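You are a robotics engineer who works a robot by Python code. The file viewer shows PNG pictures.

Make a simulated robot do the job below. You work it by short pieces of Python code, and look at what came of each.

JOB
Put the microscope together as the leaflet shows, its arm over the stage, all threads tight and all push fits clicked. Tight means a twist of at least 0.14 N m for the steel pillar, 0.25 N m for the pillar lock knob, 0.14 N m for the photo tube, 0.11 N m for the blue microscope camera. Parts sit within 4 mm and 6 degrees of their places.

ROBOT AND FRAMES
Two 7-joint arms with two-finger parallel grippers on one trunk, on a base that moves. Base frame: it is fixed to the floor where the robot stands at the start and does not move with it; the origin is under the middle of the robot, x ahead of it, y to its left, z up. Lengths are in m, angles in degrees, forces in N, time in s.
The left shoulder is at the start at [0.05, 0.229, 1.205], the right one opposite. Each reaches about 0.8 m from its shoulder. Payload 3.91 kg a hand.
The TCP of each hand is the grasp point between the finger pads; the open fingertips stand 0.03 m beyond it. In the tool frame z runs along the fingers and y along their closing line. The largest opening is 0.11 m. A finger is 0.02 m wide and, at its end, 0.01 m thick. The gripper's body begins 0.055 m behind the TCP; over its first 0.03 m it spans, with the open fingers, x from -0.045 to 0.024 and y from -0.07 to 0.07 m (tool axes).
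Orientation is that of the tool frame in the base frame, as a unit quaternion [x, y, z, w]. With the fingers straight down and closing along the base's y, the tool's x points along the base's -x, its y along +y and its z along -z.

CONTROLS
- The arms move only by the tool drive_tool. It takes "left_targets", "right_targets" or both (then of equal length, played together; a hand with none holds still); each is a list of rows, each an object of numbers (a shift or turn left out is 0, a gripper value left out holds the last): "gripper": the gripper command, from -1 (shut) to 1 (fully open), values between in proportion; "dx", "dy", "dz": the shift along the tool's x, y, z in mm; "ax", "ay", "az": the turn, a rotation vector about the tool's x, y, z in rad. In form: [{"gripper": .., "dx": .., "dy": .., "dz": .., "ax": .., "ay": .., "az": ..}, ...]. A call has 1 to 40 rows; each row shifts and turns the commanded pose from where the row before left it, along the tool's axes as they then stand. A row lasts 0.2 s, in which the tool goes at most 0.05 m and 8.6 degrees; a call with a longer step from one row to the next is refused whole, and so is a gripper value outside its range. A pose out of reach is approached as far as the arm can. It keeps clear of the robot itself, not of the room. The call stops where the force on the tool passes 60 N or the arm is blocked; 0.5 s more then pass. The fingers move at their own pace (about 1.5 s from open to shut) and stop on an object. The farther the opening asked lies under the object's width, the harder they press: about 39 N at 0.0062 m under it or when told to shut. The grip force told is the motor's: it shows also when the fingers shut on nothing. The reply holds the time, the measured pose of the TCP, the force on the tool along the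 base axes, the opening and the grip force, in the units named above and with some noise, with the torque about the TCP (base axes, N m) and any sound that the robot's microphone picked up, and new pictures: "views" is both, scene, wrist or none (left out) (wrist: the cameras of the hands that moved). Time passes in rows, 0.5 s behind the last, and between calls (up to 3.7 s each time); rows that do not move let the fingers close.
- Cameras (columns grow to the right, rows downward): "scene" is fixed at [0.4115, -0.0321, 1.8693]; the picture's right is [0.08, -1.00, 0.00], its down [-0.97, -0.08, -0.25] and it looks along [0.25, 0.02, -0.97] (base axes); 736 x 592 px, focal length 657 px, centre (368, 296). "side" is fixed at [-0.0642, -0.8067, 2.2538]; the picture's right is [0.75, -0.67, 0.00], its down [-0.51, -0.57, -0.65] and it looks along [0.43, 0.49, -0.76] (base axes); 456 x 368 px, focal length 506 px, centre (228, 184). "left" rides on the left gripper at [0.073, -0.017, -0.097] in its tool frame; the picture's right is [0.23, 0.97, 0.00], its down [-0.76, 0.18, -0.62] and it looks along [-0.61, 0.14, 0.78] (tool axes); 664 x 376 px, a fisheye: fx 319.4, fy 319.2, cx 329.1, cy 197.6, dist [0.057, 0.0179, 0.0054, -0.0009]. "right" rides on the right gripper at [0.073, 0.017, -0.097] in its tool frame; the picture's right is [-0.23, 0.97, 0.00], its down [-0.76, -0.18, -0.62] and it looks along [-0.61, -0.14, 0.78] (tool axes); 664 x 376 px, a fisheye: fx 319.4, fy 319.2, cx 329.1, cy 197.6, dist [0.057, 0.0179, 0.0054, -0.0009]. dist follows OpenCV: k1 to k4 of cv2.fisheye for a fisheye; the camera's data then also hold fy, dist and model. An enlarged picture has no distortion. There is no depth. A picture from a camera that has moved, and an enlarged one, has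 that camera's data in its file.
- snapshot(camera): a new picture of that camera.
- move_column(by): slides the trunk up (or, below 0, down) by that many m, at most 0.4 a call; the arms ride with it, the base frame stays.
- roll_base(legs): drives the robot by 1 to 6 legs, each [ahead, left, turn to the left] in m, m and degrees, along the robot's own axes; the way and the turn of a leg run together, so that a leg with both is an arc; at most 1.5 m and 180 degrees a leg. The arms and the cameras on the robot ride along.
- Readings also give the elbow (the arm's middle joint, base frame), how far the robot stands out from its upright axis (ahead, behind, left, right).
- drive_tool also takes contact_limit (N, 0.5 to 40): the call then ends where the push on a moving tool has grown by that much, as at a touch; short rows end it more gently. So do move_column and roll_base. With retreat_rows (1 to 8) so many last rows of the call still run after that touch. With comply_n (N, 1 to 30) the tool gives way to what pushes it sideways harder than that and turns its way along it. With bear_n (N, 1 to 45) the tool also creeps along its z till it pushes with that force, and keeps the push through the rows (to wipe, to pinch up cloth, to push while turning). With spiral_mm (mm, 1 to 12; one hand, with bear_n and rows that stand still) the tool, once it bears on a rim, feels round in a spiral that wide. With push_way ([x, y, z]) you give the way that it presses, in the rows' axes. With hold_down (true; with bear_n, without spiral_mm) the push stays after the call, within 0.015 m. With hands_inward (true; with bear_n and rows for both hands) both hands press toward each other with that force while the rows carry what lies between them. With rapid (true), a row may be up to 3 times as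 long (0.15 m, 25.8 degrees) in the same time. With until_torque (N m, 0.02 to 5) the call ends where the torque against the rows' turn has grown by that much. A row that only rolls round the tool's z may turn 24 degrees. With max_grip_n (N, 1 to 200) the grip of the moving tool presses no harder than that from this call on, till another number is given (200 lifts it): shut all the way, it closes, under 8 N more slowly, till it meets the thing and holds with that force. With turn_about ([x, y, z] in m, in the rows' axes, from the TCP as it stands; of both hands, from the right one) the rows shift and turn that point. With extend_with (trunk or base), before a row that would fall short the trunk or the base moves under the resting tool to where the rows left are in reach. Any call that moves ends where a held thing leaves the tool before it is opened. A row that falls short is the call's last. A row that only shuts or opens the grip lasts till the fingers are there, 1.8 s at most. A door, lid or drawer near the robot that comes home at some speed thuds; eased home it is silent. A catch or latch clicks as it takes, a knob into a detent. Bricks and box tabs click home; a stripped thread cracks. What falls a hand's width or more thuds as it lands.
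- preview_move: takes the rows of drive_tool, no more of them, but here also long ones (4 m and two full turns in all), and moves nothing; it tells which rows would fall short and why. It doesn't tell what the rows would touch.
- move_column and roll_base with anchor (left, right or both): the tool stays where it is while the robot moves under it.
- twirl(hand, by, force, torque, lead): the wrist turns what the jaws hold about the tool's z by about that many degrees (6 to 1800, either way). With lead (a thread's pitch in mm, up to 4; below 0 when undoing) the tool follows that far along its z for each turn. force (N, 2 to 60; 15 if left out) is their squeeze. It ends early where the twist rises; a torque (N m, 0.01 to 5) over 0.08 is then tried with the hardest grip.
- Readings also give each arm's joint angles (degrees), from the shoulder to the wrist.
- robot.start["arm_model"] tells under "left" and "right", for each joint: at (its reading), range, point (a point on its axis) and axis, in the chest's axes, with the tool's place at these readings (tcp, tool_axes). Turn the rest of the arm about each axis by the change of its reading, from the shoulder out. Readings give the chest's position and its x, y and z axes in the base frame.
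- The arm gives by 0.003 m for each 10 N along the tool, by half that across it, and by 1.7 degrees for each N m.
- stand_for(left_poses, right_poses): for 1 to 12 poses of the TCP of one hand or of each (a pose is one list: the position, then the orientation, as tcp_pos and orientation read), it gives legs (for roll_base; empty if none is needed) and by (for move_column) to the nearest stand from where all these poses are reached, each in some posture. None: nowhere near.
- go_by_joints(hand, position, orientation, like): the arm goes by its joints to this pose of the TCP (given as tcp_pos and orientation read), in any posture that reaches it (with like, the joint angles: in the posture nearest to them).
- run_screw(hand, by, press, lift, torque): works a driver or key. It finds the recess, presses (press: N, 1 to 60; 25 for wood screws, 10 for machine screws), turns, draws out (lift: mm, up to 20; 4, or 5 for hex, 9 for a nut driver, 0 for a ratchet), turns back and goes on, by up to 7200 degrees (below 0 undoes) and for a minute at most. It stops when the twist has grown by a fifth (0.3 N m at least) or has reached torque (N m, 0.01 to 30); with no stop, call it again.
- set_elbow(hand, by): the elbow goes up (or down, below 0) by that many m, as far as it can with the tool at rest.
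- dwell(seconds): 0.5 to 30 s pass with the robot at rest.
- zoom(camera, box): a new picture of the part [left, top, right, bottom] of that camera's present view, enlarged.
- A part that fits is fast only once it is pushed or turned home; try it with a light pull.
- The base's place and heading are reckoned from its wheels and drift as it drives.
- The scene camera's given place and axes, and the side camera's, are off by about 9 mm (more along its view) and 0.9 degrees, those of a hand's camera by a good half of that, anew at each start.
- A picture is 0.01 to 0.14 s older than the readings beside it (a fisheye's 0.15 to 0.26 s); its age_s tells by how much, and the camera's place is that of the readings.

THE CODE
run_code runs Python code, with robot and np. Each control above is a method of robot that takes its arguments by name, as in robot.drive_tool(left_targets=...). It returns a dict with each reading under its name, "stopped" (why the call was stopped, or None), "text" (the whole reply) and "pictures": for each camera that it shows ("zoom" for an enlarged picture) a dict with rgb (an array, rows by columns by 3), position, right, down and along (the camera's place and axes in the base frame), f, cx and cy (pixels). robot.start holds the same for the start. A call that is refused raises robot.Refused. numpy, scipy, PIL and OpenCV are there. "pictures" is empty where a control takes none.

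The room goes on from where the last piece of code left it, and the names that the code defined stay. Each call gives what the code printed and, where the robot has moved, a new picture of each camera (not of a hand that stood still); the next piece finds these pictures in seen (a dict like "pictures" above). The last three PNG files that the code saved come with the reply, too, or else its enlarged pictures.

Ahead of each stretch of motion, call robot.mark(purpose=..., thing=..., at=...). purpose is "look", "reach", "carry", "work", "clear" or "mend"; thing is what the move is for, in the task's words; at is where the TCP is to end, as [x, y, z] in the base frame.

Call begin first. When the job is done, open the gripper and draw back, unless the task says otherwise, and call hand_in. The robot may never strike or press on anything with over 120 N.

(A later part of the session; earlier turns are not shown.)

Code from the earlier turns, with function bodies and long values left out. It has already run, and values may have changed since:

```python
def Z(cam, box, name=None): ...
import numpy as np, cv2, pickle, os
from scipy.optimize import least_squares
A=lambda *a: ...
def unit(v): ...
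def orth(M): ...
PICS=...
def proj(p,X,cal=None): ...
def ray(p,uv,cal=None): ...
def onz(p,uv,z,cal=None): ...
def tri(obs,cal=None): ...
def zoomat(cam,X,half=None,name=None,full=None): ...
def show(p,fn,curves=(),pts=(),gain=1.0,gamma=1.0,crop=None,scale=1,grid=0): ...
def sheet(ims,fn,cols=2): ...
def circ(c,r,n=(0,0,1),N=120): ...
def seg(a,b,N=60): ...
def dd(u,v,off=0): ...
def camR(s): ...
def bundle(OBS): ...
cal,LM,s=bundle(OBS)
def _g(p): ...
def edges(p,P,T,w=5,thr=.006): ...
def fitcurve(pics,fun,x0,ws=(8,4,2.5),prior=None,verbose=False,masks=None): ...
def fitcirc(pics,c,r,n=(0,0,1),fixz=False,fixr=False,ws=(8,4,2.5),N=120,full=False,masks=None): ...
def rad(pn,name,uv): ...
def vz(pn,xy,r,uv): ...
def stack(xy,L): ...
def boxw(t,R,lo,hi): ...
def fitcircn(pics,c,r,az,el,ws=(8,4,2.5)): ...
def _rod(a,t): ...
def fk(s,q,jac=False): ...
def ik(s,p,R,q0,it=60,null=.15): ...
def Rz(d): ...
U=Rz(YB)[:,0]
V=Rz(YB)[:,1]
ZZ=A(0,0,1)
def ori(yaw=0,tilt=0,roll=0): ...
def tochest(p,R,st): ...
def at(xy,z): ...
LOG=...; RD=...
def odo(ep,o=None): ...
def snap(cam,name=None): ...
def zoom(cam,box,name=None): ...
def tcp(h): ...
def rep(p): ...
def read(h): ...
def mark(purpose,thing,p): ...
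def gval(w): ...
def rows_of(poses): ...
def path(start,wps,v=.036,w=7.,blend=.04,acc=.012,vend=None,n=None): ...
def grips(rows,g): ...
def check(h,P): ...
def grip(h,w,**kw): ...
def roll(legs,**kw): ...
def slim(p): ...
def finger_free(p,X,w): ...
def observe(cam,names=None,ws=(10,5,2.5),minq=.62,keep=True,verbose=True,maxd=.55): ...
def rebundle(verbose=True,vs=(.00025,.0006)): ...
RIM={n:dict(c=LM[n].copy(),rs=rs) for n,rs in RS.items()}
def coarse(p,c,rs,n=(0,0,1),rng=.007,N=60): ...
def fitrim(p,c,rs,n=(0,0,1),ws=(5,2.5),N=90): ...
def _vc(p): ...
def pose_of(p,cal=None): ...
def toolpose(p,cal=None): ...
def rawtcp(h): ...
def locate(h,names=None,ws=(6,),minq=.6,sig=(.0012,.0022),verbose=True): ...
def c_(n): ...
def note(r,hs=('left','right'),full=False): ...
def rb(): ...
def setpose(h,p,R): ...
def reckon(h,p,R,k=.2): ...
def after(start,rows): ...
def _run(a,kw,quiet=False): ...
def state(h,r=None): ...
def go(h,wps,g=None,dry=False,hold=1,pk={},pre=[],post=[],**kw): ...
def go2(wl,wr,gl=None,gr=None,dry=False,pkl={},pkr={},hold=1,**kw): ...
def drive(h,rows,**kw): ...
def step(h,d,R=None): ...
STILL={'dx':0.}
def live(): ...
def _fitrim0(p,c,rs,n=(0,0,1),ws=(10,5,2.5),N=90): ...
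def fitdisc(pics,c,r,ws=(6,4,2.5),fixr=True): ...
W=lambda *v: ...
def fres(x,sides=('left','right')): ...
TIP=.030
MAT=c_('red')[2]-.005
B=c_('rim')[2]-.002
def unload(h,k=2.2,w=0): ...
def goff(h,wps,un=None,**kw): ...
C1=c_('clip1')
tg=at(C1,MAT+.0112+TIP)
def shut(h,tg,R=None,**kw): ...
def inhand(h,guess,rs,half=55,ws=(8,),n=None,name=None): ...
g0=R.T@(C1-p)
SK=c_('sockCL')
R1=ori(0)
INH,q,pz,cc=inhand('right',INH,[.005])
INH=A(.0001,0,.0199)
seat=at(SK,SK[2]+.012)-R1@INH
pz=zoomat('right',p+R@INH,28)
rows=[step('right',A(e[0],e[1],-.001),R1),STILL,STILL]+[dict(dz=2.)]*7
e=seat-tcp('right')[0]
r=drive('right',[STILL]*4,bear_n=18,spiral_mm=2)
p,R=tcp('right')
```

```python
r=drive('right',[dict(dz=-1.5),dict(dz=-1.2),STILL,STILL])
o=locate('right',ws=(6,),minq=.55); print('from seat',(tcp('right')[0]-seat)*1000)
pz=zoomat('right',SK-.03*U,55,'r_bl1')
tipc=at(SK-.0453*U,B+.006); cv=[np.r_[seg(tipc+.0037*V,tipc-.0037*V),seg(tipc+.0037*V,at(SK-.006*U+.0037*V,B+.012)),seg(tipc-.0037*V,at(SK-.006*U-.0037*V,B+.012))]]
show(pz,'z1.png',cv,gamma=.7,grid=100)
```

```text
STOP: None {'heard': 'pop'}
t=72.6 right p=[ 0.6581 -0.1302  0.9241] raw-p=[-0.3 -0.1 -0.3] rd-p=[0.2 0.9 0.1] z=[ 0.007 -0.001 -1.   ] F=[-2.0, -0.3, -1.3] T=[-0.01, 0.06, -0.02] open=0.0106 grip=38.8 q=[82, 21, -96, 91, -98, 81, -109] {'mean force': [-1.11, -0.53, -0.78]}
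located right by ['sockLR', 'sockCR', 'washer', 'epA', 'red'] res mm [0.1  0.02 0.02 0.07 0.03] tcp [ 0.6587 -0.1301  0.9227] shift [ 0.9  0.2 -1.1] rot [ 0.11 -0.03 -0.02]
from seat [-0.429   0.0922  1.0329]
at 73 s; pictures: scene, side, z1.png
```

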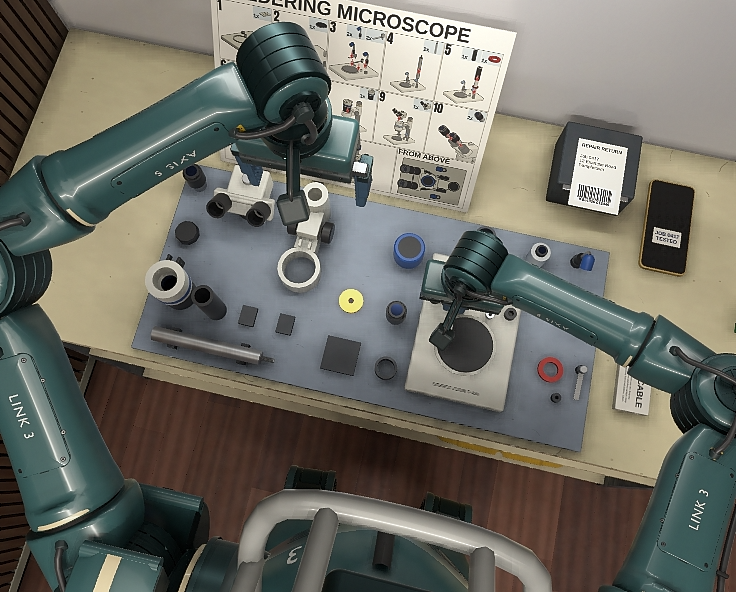

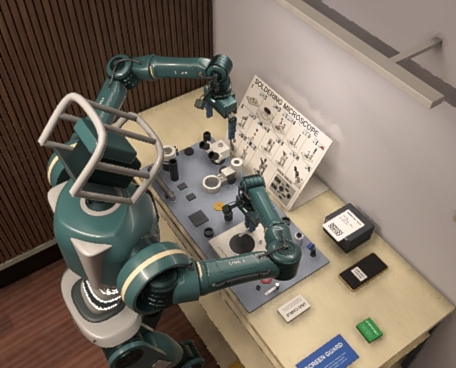

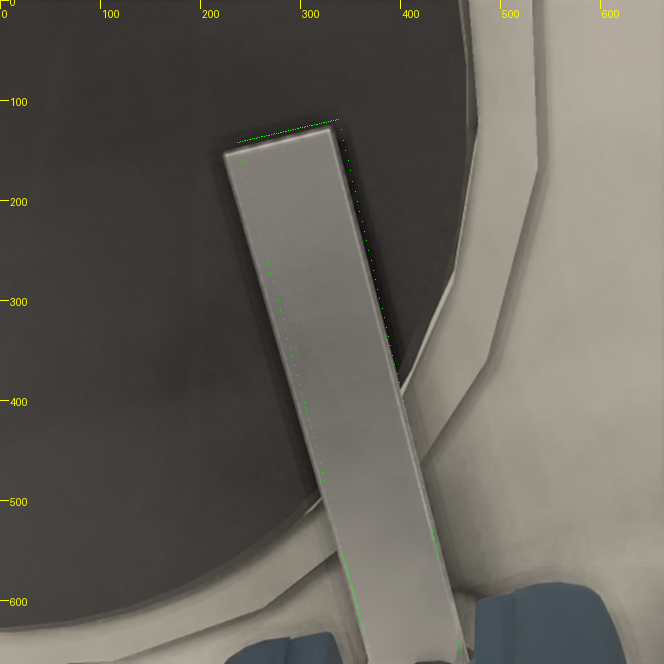

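```python
mark('mend','stage clip',seat)
rows=[dict(dz=-3.),dict(dz=-4.),dict(dz=-3.),STILL]+[dict(dz=2.)]*9+[STILL]*2
r=drive('right',rows,contact_limit=15)
o=locate('right',ws=(6,),minq=.55); print('from seat',(tcp('right')[0]-seat)*1000)
```

```text
STOP: None {'heard': 'snap'}
t=75.8 right p=[ 0.6587 -0.1303  0.9208] raw-p=[ 0. -0. -0.] rd-p=[-1.8  0.2  0.7] z=[ 0.009 -0.004 -1.   ] F=[-3.4, -1.8, 13.5] T=[-0.14, 0.13, 0.0] open=0.0106 grip=38.7 q=[82, 21, -96, 91, -98, 81, -109] {'mean force': [-3.66, -2.25, 13.39]}
located right by ['sockLR', 'sockCR', 'washer', 'epA', 'red'] res mm [0.1  0.02 0.06 0.14 0.02] tcp [ 0.6582 -0.1301  0.9215] shift [-0.5  0.2  0.8] rot [ 0.13  0.02 -0.03]
from seat [-0.9299  0.0718 -0.1296]
at 76 s; pictures: scene, side, 797_zoom.png, 798_zoom.png, 799_zoom.png
```

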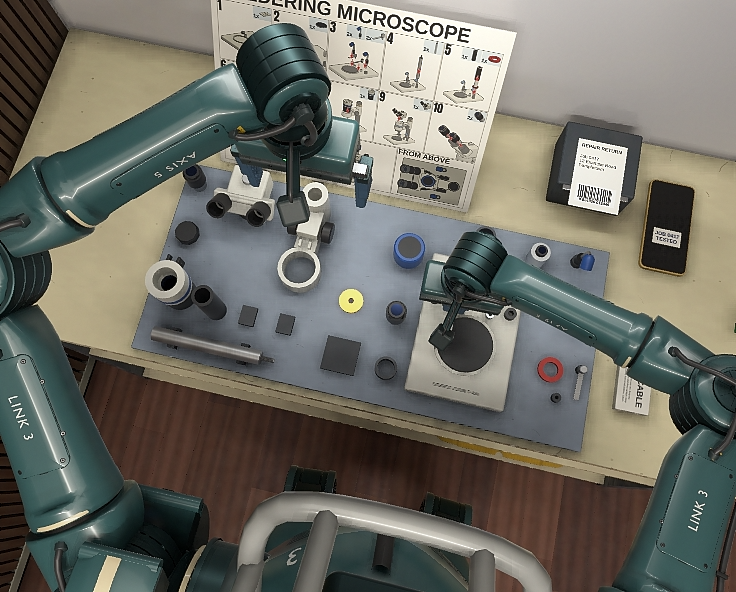

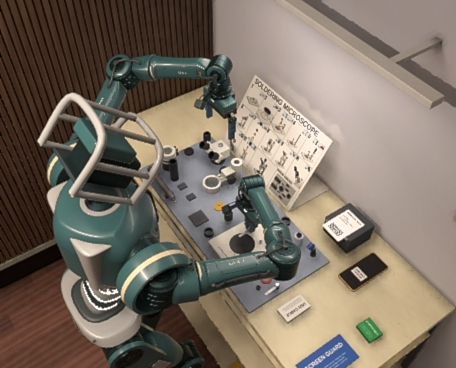

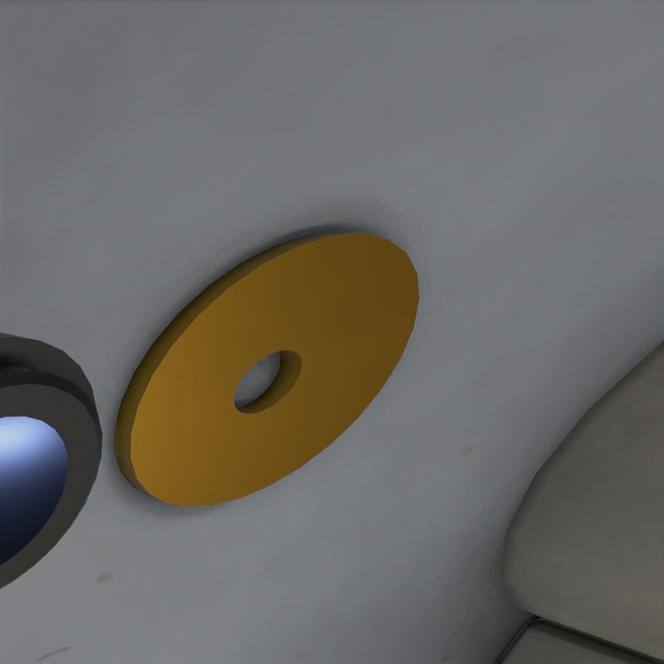

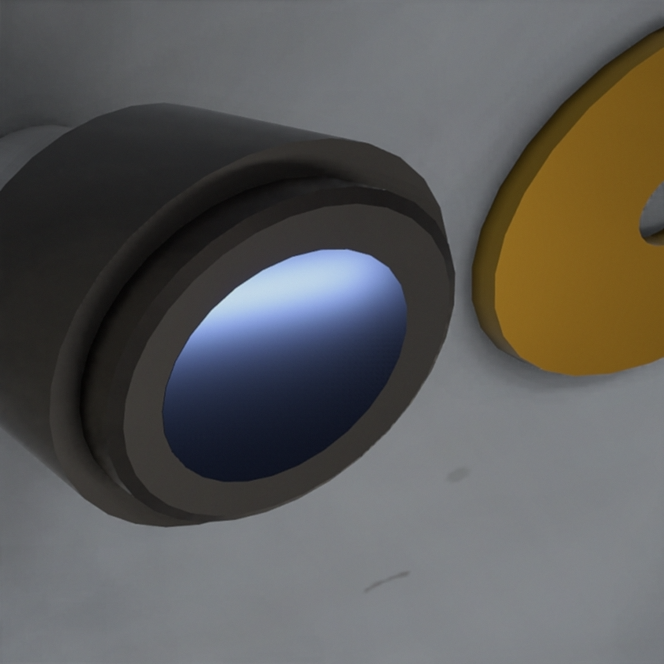

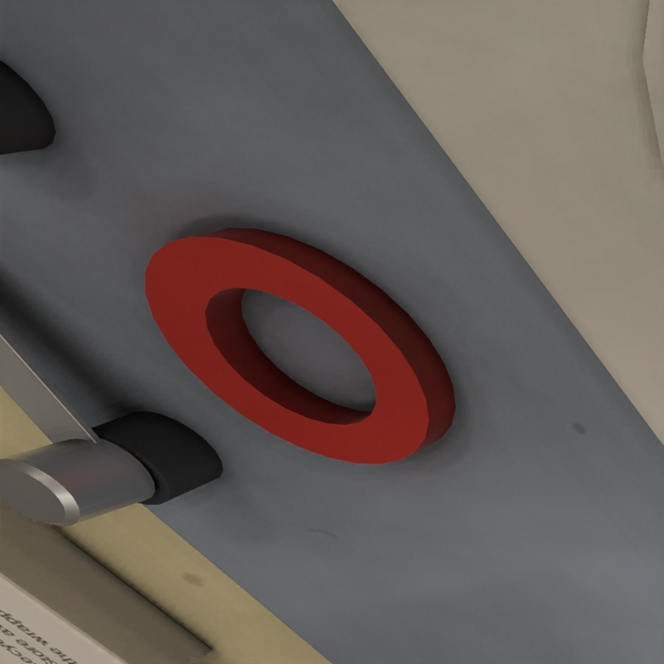

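```python
def release(h,w,keep=2.,k=2.6,wt=0.):
    """rows that ease the push down to keep newtons and open; returns the rows and the pose they leave"""
    p,R=tcp(h); F=A(RD[h+'_mean force'] if (h+'_mean force') in LOG[-1] else RD[h+'_contact_force']); f=R.T@F
    d=A(f[0]/4,f[1]/4,min(0,f[2]+keep)/k); rest=A(0,0,min(keep,max(0,-f[2]))/k)
    setpose(h,p-R@(d-rest)/1000,R)
    return ([dict(dx=d[0],dy=d[1],dz=d[2])] if np.abs(d).max()>.3 else [])+[dict(gripper=gval(w))],p,R
pre,p,R=release('right',.018)
mark('clear','stage clip',p+A(0,0,.025))
C2=c_('clip2'); tg=at(C2,MAT+.0112+TIP)
r=go('right',[(p+A(0,0,.022),R)],pre=pre,hold=0,pk=dict(v=.02,acc=.008,vend=.05))
mark('reach','stage clip',tg)
r=go('right',[(p+A(0,0,.034)-.03*U-.02*V,R),(tg+A(0,0,.045),ori(0)),(tg,ori(0))],g=[(.2,.024)],hold=4,pk=dict(v=.03,acc=.012,vend=.004,blend=.025))
o=locate('right',ws=(8,),minq=.55); print(tcp('right')[0]-tg)
zoomat('scene',SK,60,'s_c1'); show('s_c1','z1.png',cv+[circ(at(SK,SK[2]+.012),.005)])
```

```text
t=77.5 right p=[ 0.6582 -0.13    0.9434] raw-p=[-0.   0.2 -0.4] rd-p=[-0.7 -0.8  0.1] z=[ 0.006  0.002 -1.   ] F=[-0.1, -0.4, 0.0] T=[0.02, -0.03, 0.0] open=0.0184 grip=0.0 q=[84, 22, -95, 92, -96, 83, -109] 
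t=81.3 right p=[ 0.5816 -0.3292  0.9022] raw-p=[-0.1  0.5 -0.1] rd-p=[-0.5 -0.  -2.2] z=[ 0.    -0.003 -1.   ] F=[0.7, -1.0, -0.2] T=[0.02, 0.02, 0.01] open=0.0242 grip=0.1 q=[80, 58, -100, 112, -102, 76, -124] {'mean force': [-0.02, -0.16, 0.35]}
located right by ['sockCR', 'red', 'clip2'] res mm [0.01 0.11 0.23] tcp [ 0.5815 -0.3294  0.9013] shift [-0.1 -0.7 -0.9] rot [-0.07  0.04  0.07]
[-0.0002 -0.0001 -0.001 ]
at 81 s; pictures: scene, right, side, z1.png
```

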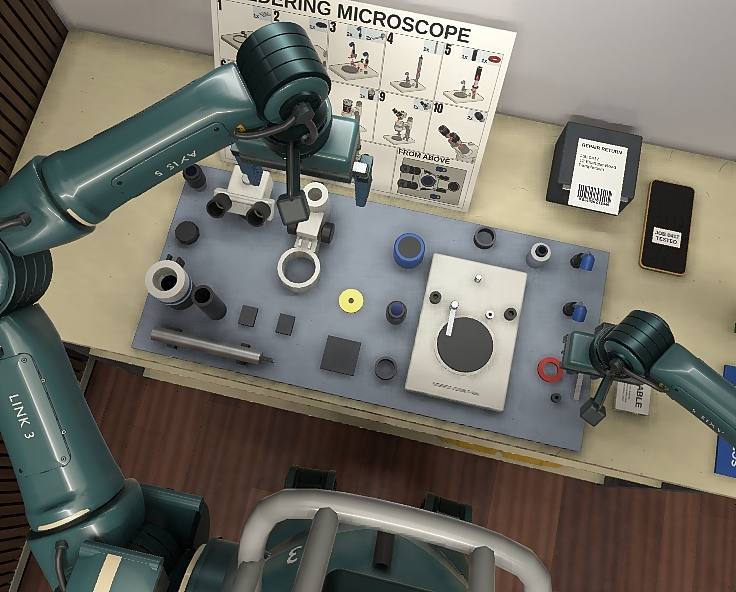

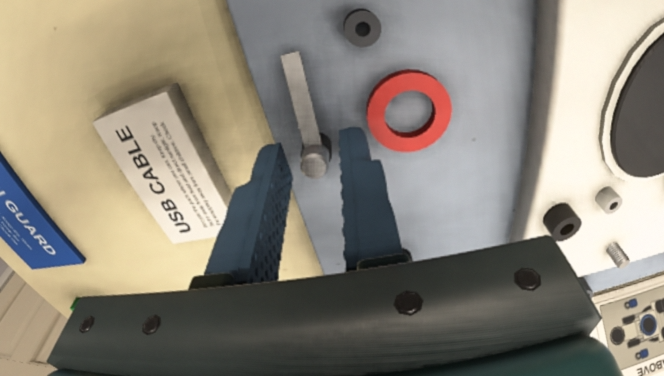

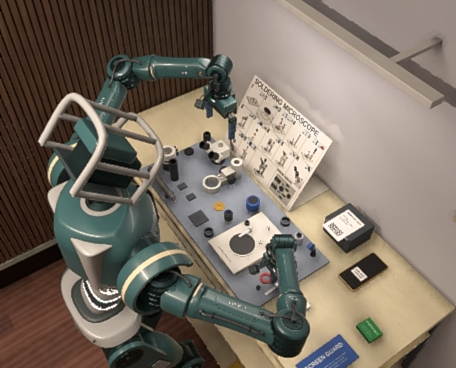

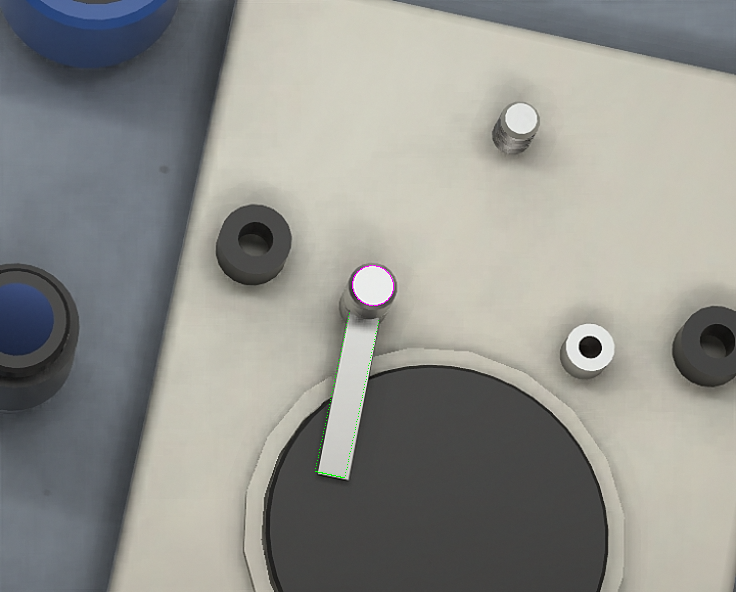

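```python
RIM['sockCL']['gone']=True; RIM['knobCL']=dict(c=at(SK,SK[2]+.012),rs=[.005])
r=drive('right',[dict(dz=-.8),dict(gripper=-1.),STILL,STILL]); RIM['clip2']['gone']=True
p,R=tcp('right'); g0=R.T@(C2-p); INH=A(g0[0],0,g0[2]); print(g0)
SK=c_('sockCR'); seat=at(SK,SK[2]+.012)-R1@INH
mark('carry','stage clip',seat)
r=go('right',[(p+A(0,0,.045),R),(seat+A(0,0,.04),R1),(seat+A(0,0,.0115),R1)],hold=4,pk=dict(v=.03,acc=.008,vend=.004,blend=.025))
o=locate('right',ws=(8,),minq=.55); print('from seat',(tcp('right')[0]-seat)*1000)
p,R=tcp('right'); X=p+R@INH
show(zoomat('right',X,28),'z1.png',[circ(X,.005),circ(X-A(0,0,.001),.006)],gamma=.7)
pz=zoomat('side',SK+A(0,0,.008),19); show(pz,'z2.png',[circ(SK,.0027)],gamma=.7,scale=1.5)
```

```text
t=82.4 right p=[ 0.5816 -0.3294  0.9021] raw-p=[ 0.5 -0.1  0. ] rd-p=[-0.9  0.8 -0.7] z=[-0.001 -0.002 -1.   ] F=[0.8, 1.9, -0.2] T=[0.04, -0.02, -0.01] open=0.0106 grip=39.4 q=[81, 58, -100, 112, -101, 76, -124] {'mean force': [0.25, 1.4, 0.06]}
[-0.0001  0.0001  0.0199]
t=86.1 right p=[ 0.6512 -0.186   0.9333] raw-p=[ 0.3 -1.5  0.8] rd-p=[ 0.  -0.6  0.3] z=[ 0.004  0.003 -1.   ] F=[-0.1, 0.6, -0.3] T=[-0.03, 0.03, 0.0] open=0.0106 grip=39.1 q=[83, 31, -95, 97, -98, 82, -112] {'mean force': [0.17, 0.24, -0.3]}
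located right by ['stud', 'sockLL', 'washer', 'epA', 'red', 'cam', 'knobCL'] res mm [0.01 0.05 0.14 0.2  0.03 0.13 0.25] tcp [ 0.6514 -0.187   0.9337] shift [-0.1  0.4 -0.3] rot [ 0.05 -0.04  0.09]
from seat [ 0.225  -1.3861 12.1521]
at 86 s; pictures: scene, right, side, z1.png, z2.png
```

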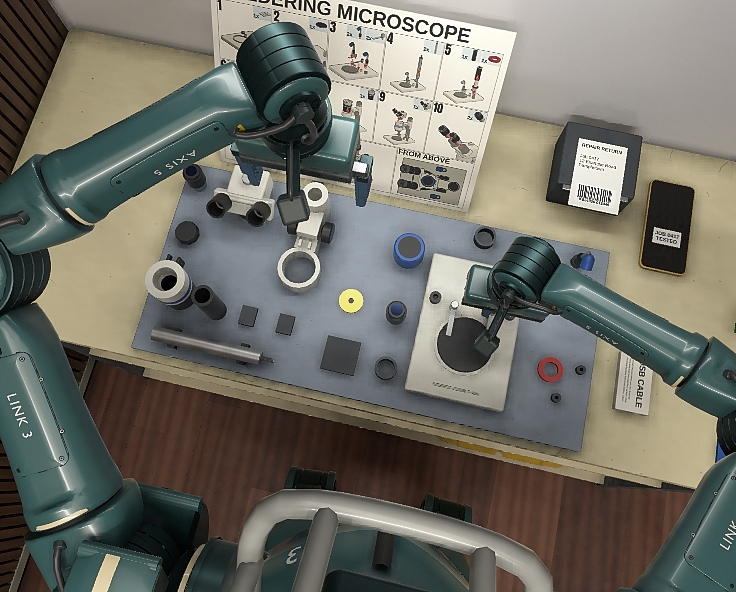

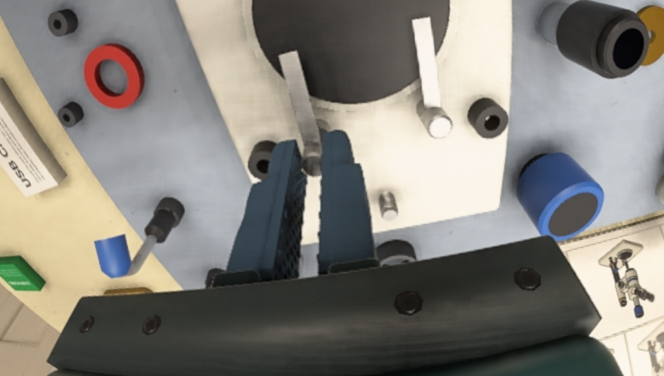

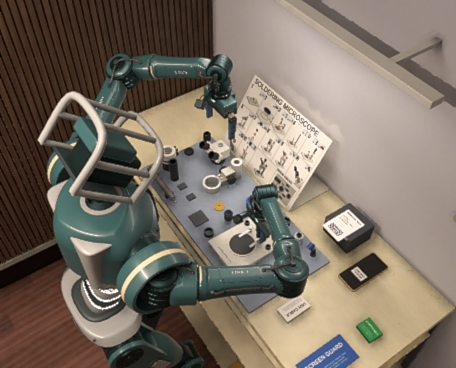

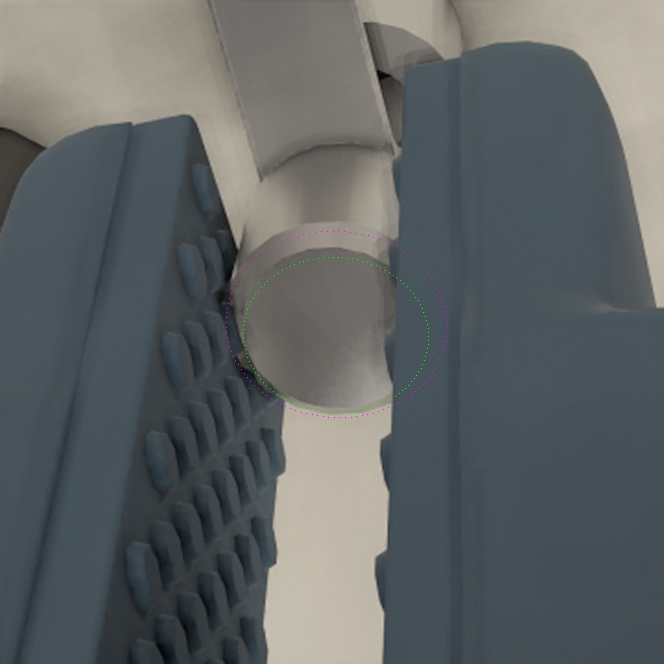

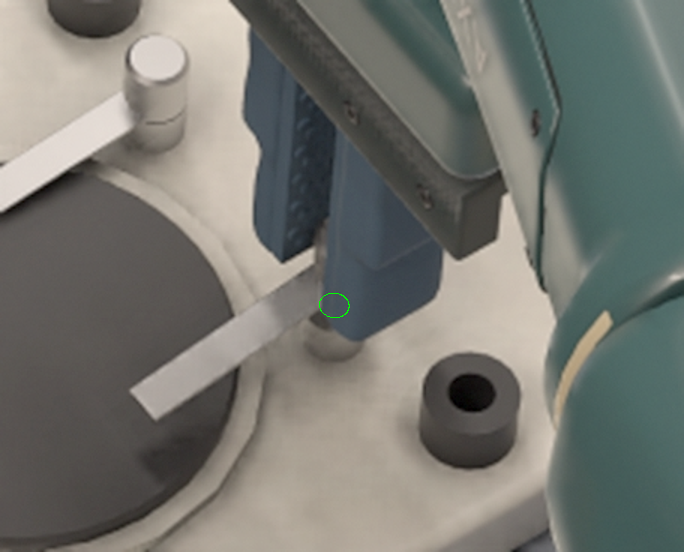

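```python
def insert(h,seat,R,axis,lead=.0015,over=.0054,stepmm=2.,limit=15,hold=3,**kw):
    """line up on the axis (pointing in), then go in to the seat and past it"""
    p,_=tcp(h); axis=unit(axis); e=A(seat)-p; d=e@axis; lat=e-d*axis
    n=int(np.ceil((d-lead+over)*1000/stepmm)); s=R.T@axis*(d-lead+over)*1000/n
    rows=[step(h,lat+lead*axis,R),STILL]+[dict(dx=s[0],dy=s[1],dz=s[2])]*n+[STILL]*hold
    return drive(h,rows,contact_limit=limit,**kw)
mark('work','stage clip',seat)
r=insert('right',seat-.00015*U,R1,-ZZ)
o=locate('right',ws=(6,),minq=.55); print('from seat',(tcp('right')[0]-seat)*1000)
show(snap('right'),'z1.png')
```

```text
STOP: None {'heard': 'snap'}
t=89.1 right p=[ 0.6519 -0.1855  0.921 ] raw-p=[ 0.  0. -0.] rd-p=[-1.2  0.1  1.9] z=[-0.003 -0.006 -1.   ] F=[-1.4, -2.2, 13.1] T=[-0.06, 0.14, 0.0] open=0.0106 grip=39.6 q=[82, 30, -96, 96, -98, 81, -112] {'mean force': [-1.77, -2.02, 12.33]}
located right by ['stud', 'sockLL', 'epA', 'red', 'knobCL'] res mm [0.07 0.09 0.16 0.01 0.27] tcp [ 0.6513 -0.1855  0.9222] shift [-0.6  0.   1.3] rot [ 0.05 -0.01 -0.04]
from seat [0.1218 0.0927 0.6492]
at 89 s; pictures: scene, right, side, z1.png
```

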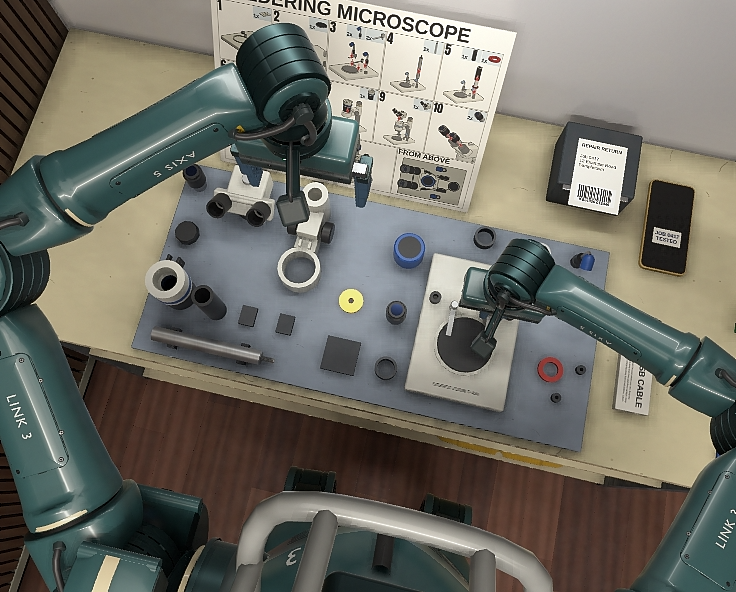

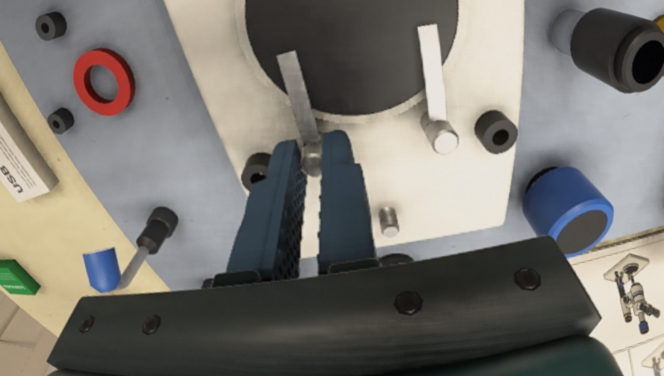

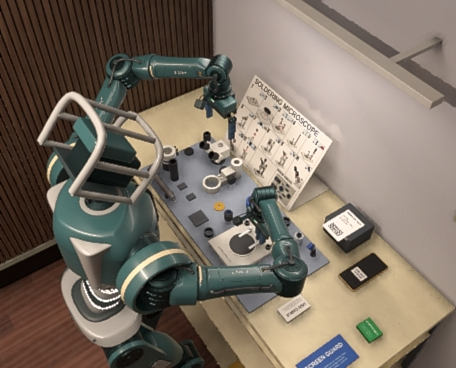

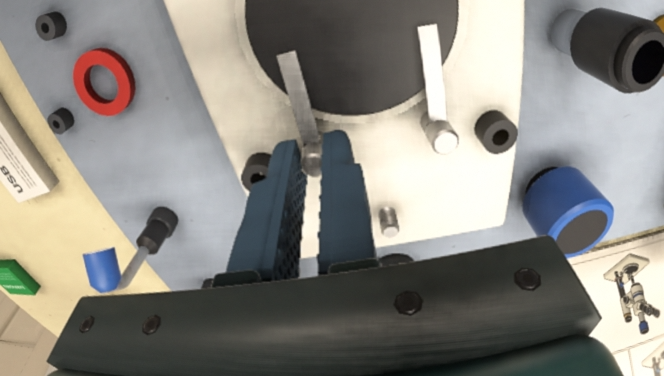

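```python
lib10=r'''
def sil(p,a,b,r,N=30,sides=(-1,1)):
    """the two outline edges of the cylinder a-b as this camera sees it"""
    a,b=A(a),A(b); t=pose_of(p)[0]; ax=unit(b-a); d=(t-a)-((t-a)@ax)*ax; D=np.linalg.norm(d); e1=d/D; e2=np.cross(ax,e1); c=r/D; s=np.sqrt(1-c*c)
    P=np.concatenate([seg(a,b,N)+r*(c*e1+sg*s*e2) for sg in sides]); return P,P+ax*.001
def fitper(pics,fun,x0,ws=(8,4,2.5),sig=.05):
    pics=[PICS[p] if isinstance(p,str) else p for p in pics]; x=A(x0); x0=A(x0)
    for w in ws:
        E=[edges(p,*fun(p,x),w) for p in pics]
        def res(x): return np.concatenate([((proj(p,fun(p,x)[0][i])-e)*n).sum(1) for p,(i,e,n) in zip(pics,E) if len(i)>1]+[(x-x0)/sig])
        o=least_squares(res,x,x_scale=1e-3,loss='cauchy',f_scale=max(.5,w/5)); x=o.x
    return x,round(float(np.median(np.abs(o.fun))),2),len(o.fun)
def fitcyl(pics,xy,r,z0,z1,**kw): return fitper(pics,lambda p,x:sil(p,at(x,z0),at(x,z1),x[2]),[xy[0],xy[1],r],**kw)
'''
open('lib10.py','w').write(lib10); exec(lib10)
RIM['sockCR']['gone']=True; RIM['knobCR']=dict(c=at(SK,SK[2]+.012),rs=[.005])
sh=c_('sockLR')-A(.6563,-.2163,.8887); print(sh)
L1=LM['lamp1']+sh; L2=LM['lamp2']+sh
zoomat('right',at(L1,MAT+.035),55,'r5_lamp1')
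f1=fitcyl(['r_lamp1','l_lamp1','d_lamp','r5_lamp1'],L1,.0075,MAT+.015,MAT+.026); print(f1)
f2=fitcyl(['r_lamp1','l_lamp1','d_lamp'],L2,.0075,MAT+.015,MAT+.026); print(f2)
L1=at(f1[0],MAT); L2=at(f2[0],MAT)
def head(p,x,L):
    ax=Rz(np.degrees(x[3]))@(-U*np.cos(x[2])-ZZ*np.sin(x[2])); c=L+Rz(np.degrees(x[3]))@(-U*x[0])+ZZ*x[1]
    P,T=sil(p,c,c-ax*.014,x[4]); C=circ(c,x[4],ax,60); return np.r_[P,C],np.r_[T,np.roll(C,-1,0)]
h1=fitper(['s_lamps','l_lamp1','d_lamp','r5_lamp1','r_lamp1'],lambda p,x:head(p,x,L1),[.0284,.0604,.5,0,.01],sig=A(.05,.05,5,5,.05)); print(h1,np.degrees(h1[0][2:4]))
h2=fitper(['s_lamps','l_lamp1','d_lamp'],lambda p,x:head(p,x,L2),h1[0],sig=A(.05,.05,5,5,.05)); print(h2,np.degrees(h2[0][2:4]))
Ls=[(0,.0095),(.0115,.0095),(.0115,.0075),(.028,.0075),(.032,.0035)]
ims=[show(n,None,stack(L1,Ls)+stack(L2,Ls)+[head(PICS[n],h1[0],L1)[0],head(PICS[n],h2[0],L2)[0]],gamma=.6,scale=s_) for n,s_ in(('r5_lamp1',1.1),('d_lamp',1.7))]
sheet(ims,'z1.png')
```

```text
[-0.0013 -0.0002  0.003 ]
(array([ 0.6746, -0.312 ,  0.0078]), 0.66, 239)
(array([ 0.7538, -0.3231,  0.0077]), 0.41, 181)
(array([0.0279, 0.0589, 0.6328, 0.0109, 0.0089]), 0.69, 532) [36.2595  0.6236]
(array([0.0283, 0.0592, 0.6117, 0.0024, 0.0088]), 0.28, 327) [35.0481  0.1403]
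at 89 s; pictures: z1.png
```

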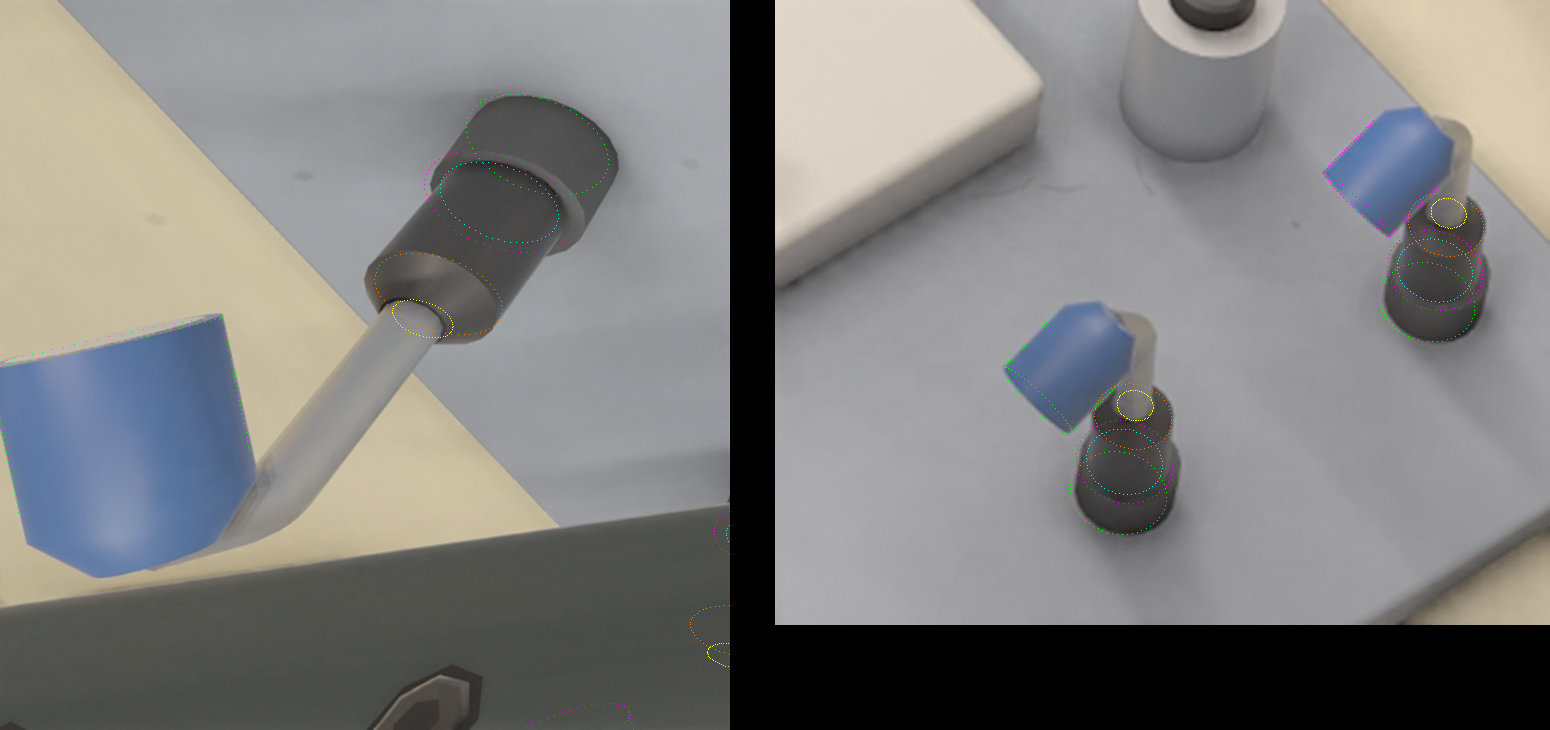

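```python
pre,p,R=release('right',.018)
mark('clear','stage clip',p+A(0,0,.025))
r=go('right',[(p+A(0,0,.022),R)],pre=pre,hold=0,pk=dict(v=.02,acc=.008,vend=.05))
tg=L1+.0025*U+A(0,0,.0135+TIP)
mark('reach','lamp',tg)
r=go('right',[(p+A(0,0,.07)-.02*V,R),(tg+A(0,0,.095),ori(0)),(tg,ori(0))],g=[(.2,.03)],hold=4,pk=dict(v=.03,acc=.012,vend=.004,blend=.025))
o=locate('right',ws=(8,),minq=.55); print(tcp('right')[0]-tg)
zoomat('right',L1+A(0,0,.035),75,'r6_lamp1')
zoomat('scene',SK,60,'s_c2'); tipc=at(SK-.0453*U,B+.006); cv=[np.r_[seg(tipc+.0037*V,tipc-.0037*V),seg(tipc+.0037*V,at(SK-.006*U+.0037*V,B+.012)),seg(tipc-.0037*V,at(SK-.006*U-.0037*V,B+.012))]]
Ls=[(0,.01),(.011,.01),(.011,.008),(.028,.008),(.032,.0035)]
sheet([show('s_c2',None,cv+[circ(at(SK,SK[2]+.012),.005)]),show('r6_lamp1',None,stack(L1,Ls)+[head(PICS['r6_lamp1'],h1[0],L1)[0]],gamma=.6)],'z1.png')
```

```text
t=90.7 right p=[ 0.6496 -0.1862  0.9421] raw-p=[-0.2 -0.1 -0.2] rd-p=[ 0.1  1.5 -0.2] z=[-0.001 -0.005 -1.   ] F=[0.0, 0.7, 0.8] T=[-0.02, -0.01, 0.0] open=0.0185 grip=0.1 q=[84, 31, -95, 97, -97, 83, -112] 
t=94.4 right p=[ 0.6774 -0.3122  0.9045] raw-p=[ 1.3  0.6 -0.4] rd-p=[ 0.8  0.2 -0.9] z=[-0.002  0.005 -1.   ] F=[0.0, 0.4, 0.7] T=[0.0, 0.02, 0.01] open=0.0307 grip=0.1 q=[80, 43, -96, 88, -96, 77, -133] {'mean force': [-0.21, 0.03, -0.09]}
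located right by ['stud', 'knobCR'] res mm [0.1  0.14] tcp [ 0.6787 -0.3129  0.9043] shift [ 0.  -1.4  0.2] rot [ 0.01 -0.06  0.03]
[ 0.0016 -0.0006 -0.0002]
at 94 s; pictures: scene, right, side, z1.png
```

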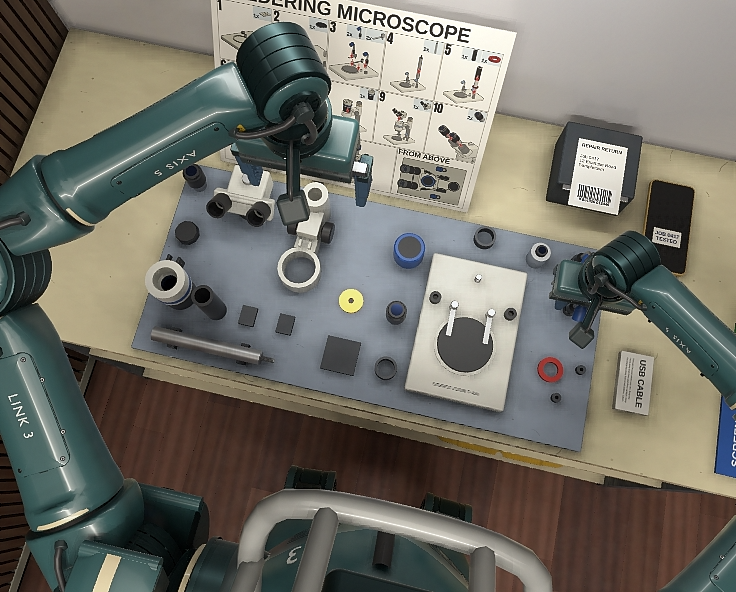

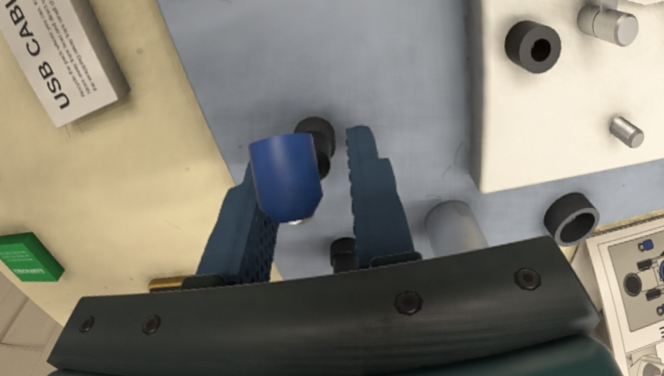

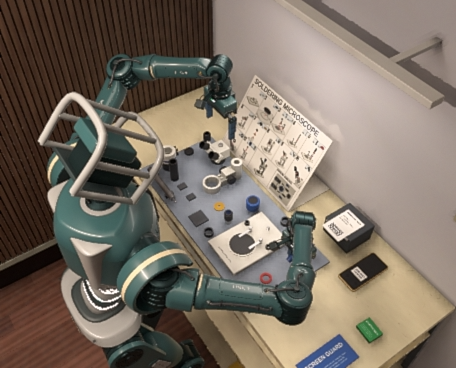

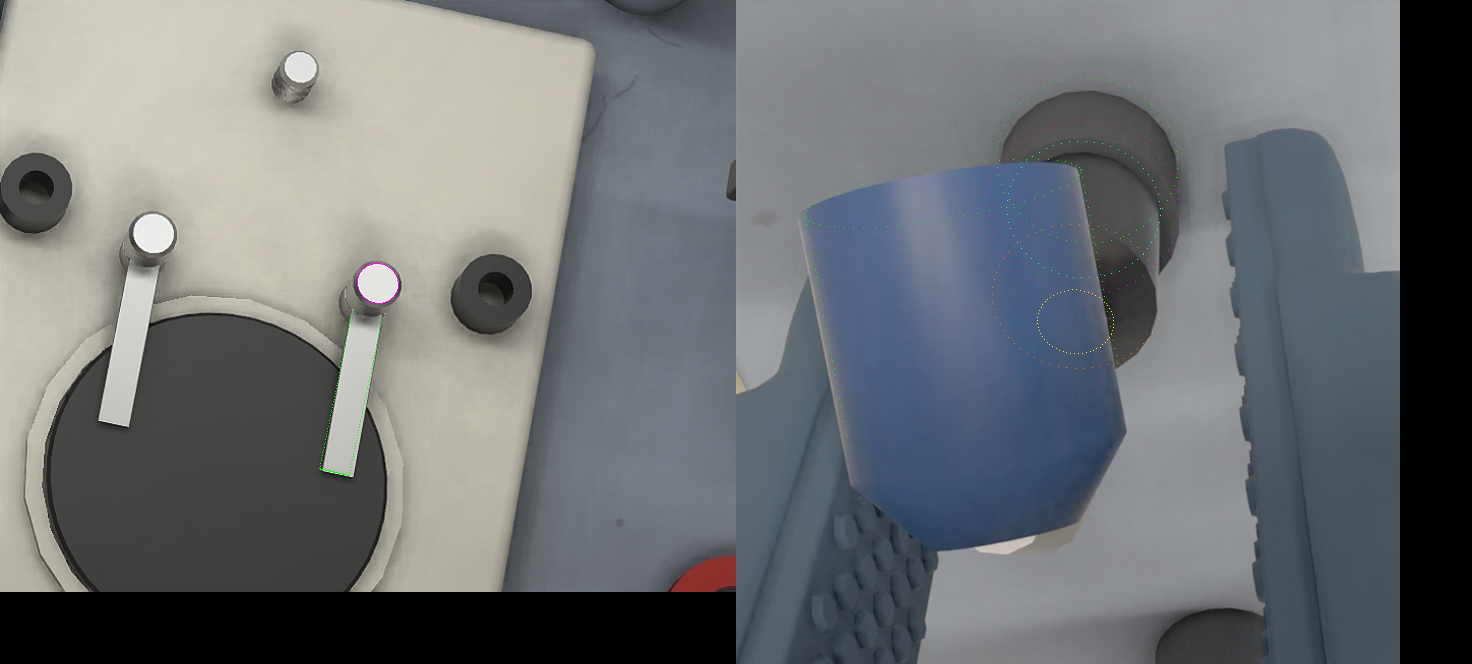

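```python
def lampfun(p,x,r_body=.008):
    c=A(x[0],x[1],MAT+.011); ax=unit(ZZ+x[2]*U+x[3]*V)
    P1,T1=sil(p,c+ax*.003,c+ax*.015,x[4]); P2,T2=sil(p,c+ax*.024,c+ax*.042,x[5]); return np.r_[P1,P2],np.r_[T1,T2]
for L,pics in((L1,['r5_lamp1','l_lamp1','d_lamp']),(L2,['l_lamp1','d_lamp','r_lamp1'])):
    f=fitper(pics,lampfun,[L[0],L[1],0,0,.008,.0032],sig=A(.05,.05,1,1,.05,.05)); print(f,np.degrees(f[0][2:4]))
    fh=fitcyl(pics+['s_lamps'],L,.01,MAT+.001,MAT+.009); print(' holder',fh)
    if L is L1: F1=f[0]; H1=fh[0]
    else: F2=f[0]; H2=fh[0]
zoomat('side',L1+A(0,0,.03),22,'d6')
sheet([show(n,None,[lampfun(PICS[n],F1)[0],lampfun(PICS[n],F2)[0]]+stack(H1,[(0,H1[2]),(.011,H1[2])]),gamma=.6,scale=s_) for n,s_ in(('r5_lamp1',1.1),('r6_lamp1',1.1),('l_lamp1',1.1),('d6',1.6))],'z1.png')
print({n:round(v[2],2) for n,v in o.items()})
```

```text
(array([ 0.6757, -0.312 , -0.0825, -0.0027,  0.0079,  0.0035]), 0.36, 348) [-4.729 -0.152]
 holder (array([ 0.676 , -0.3123,  0.0099]), 0.15, 197)
(array([ 0.7548, -0.3234, -0.0846,  0.0009,  0.0077,  0.0033]), 0.14, 292) [-4.8487  0.0487]
 holder (array([ 0.7553, -0.3234,  0.0099]), 0.12, 221)
{'stud': np.float64(0.92), 'sockLR': np.float64(0.52), 'knobCR': np.float64(0.88)}
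at 94 s; pictures: z1.png
```

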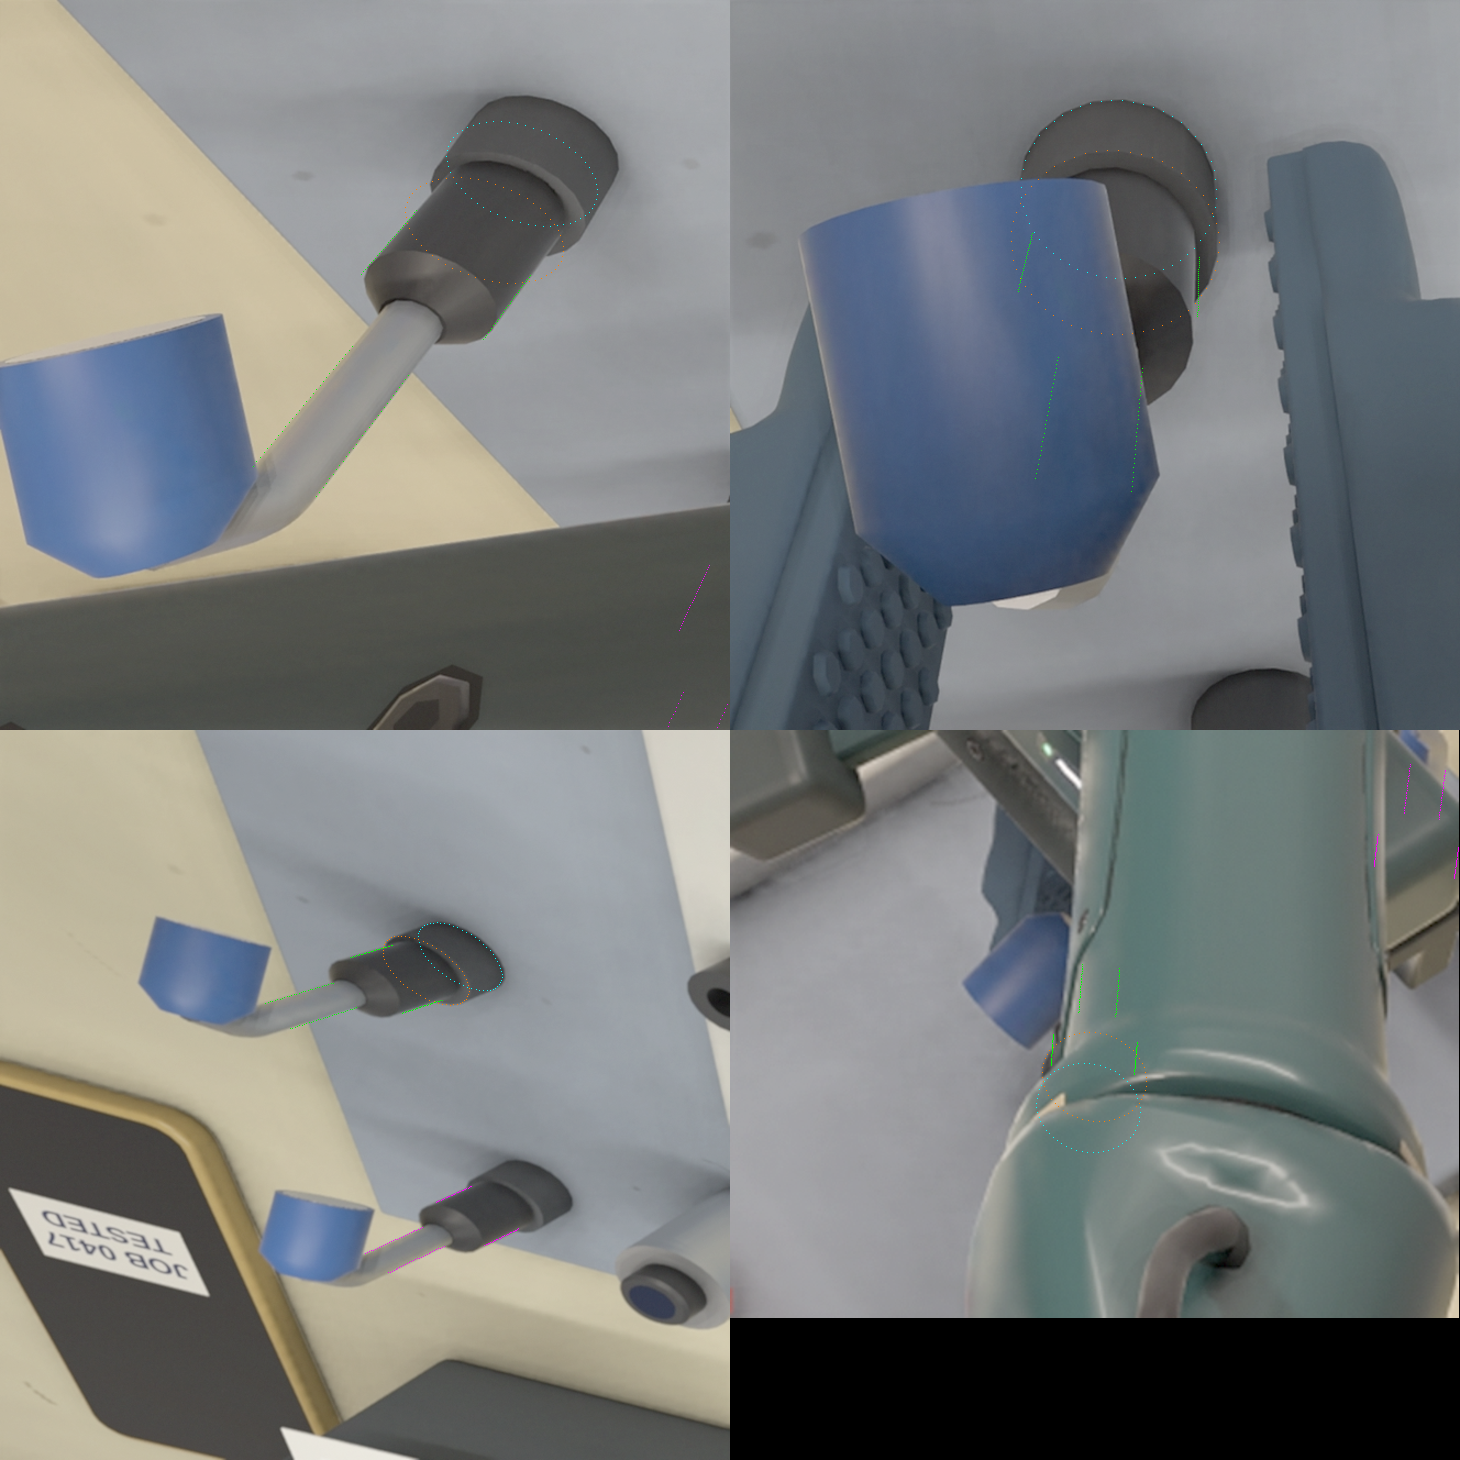

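```python
src=open('lib8.py').read()
src=src.replace("S={h:tcp(h) for h in hs}","S={h:START.pop(h,None) or tcp(h) for h in hs}").replace("P=path(after(tcp(h),pre),wps,**pk)","P=path(after(START.get(h) or tcp(h),pre),wps,**pk)").replace("sl,sr=tcp('left'),tcp('right')","sl,sr=START.get('left') or tcp('left'),START.get('right') or tcp('right')")
src+=r'''
if 'START' not in globals(): START={}
def force(h): return A(RD[h+'_mean force'] if (h+'_mean force') in LOG[-1] else RD[h+'_contact_force'])
def release(h,w,keep=2.,k=2.6,F=None):
    """rows that ease the push down to keep newtons and open"""
    p,R=tcp(h); f=R.T@(force(h) if F is None else A(F))
    d=A(f[0]/2.5,f[1]/2.5,min(0,f[2]+keep)/k); rest=A(0,0,min(keep,max(0,-f[2]))/k)
    if np.abs(d).max()<.5: d=d*0
    START[h]=(p-R@(d-rest)/1000,R)
    return ([dict(dx=d[0],dy=d[1],dz=d[2])] if d.any() else [])+[dict(gripper=gval(w))],p,R
'''
open('lib8.py','w').write(src); exec(src)
def lampgrip(F):
    Rg=ori(0,4.8); c=A(F[0],F[1],MAT+.011); up=-Rg[:,2]
    return c+up*(.0035+TIP)-Rg[:,0]*.0025,Rg,c
tg,Rg,cL=lampgrip(F1); print(tg-tcp('right')[0])
rows=rows_of(path(tcp('right'),[(tg,Rg)],v=.006,acc=.006,w=3))+[STILL,dict(gripper=-1.),STILL,STILL]
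r=drive('right',rows)
o=locate('right',ws=(6,),minq=.5); p,R=tcp('right'); INH=R.T@(cL-p); print('lamp foot in hand',INH)
zoomat('right',L1+A(0,0,.035),75,'r7_lamp1'); show('r7_lamp1','z1.png',[lampfun(PICS['r7_lamp1'],F1)[0],circ(cL,.008,R[:,2]),head(PICS['r7_lamp1'],h1[0],L1)[0]],gamma=.6)
```

```text
[-0.0033  0.0009  0.0013]
t=96.5 right p=[ 0.6754 -0.3118  0.9057] raw-p=[0.  0.8 0. ] rd-p=[-0.9  0.9 -0.7] z=[ 0.079 -0.018 -0.997] F=[-0.2, -2.2, 0.1] T=[-0.05, 0.03, -0.01] open=0.0145 grip=38.9 q=[80, 45, -96, 94, -102, 75, -128] {'mean force': [-0.1, -1.08, 0.56]}
located right by ['stud', 'sockLR', 'cupB', 'knobCR'] res mm [0.13 0.15 0.01 0.24] tcp [ 0.6751 -0.3117  0.906 ] shift [-0.3 -0.8  0.3] rot [ 0.04 -0.1   0.06]
lamp foot in hand [0.0021 0.     0.0339]
at 97 s; pictures: scene, right, side, z1.png
```

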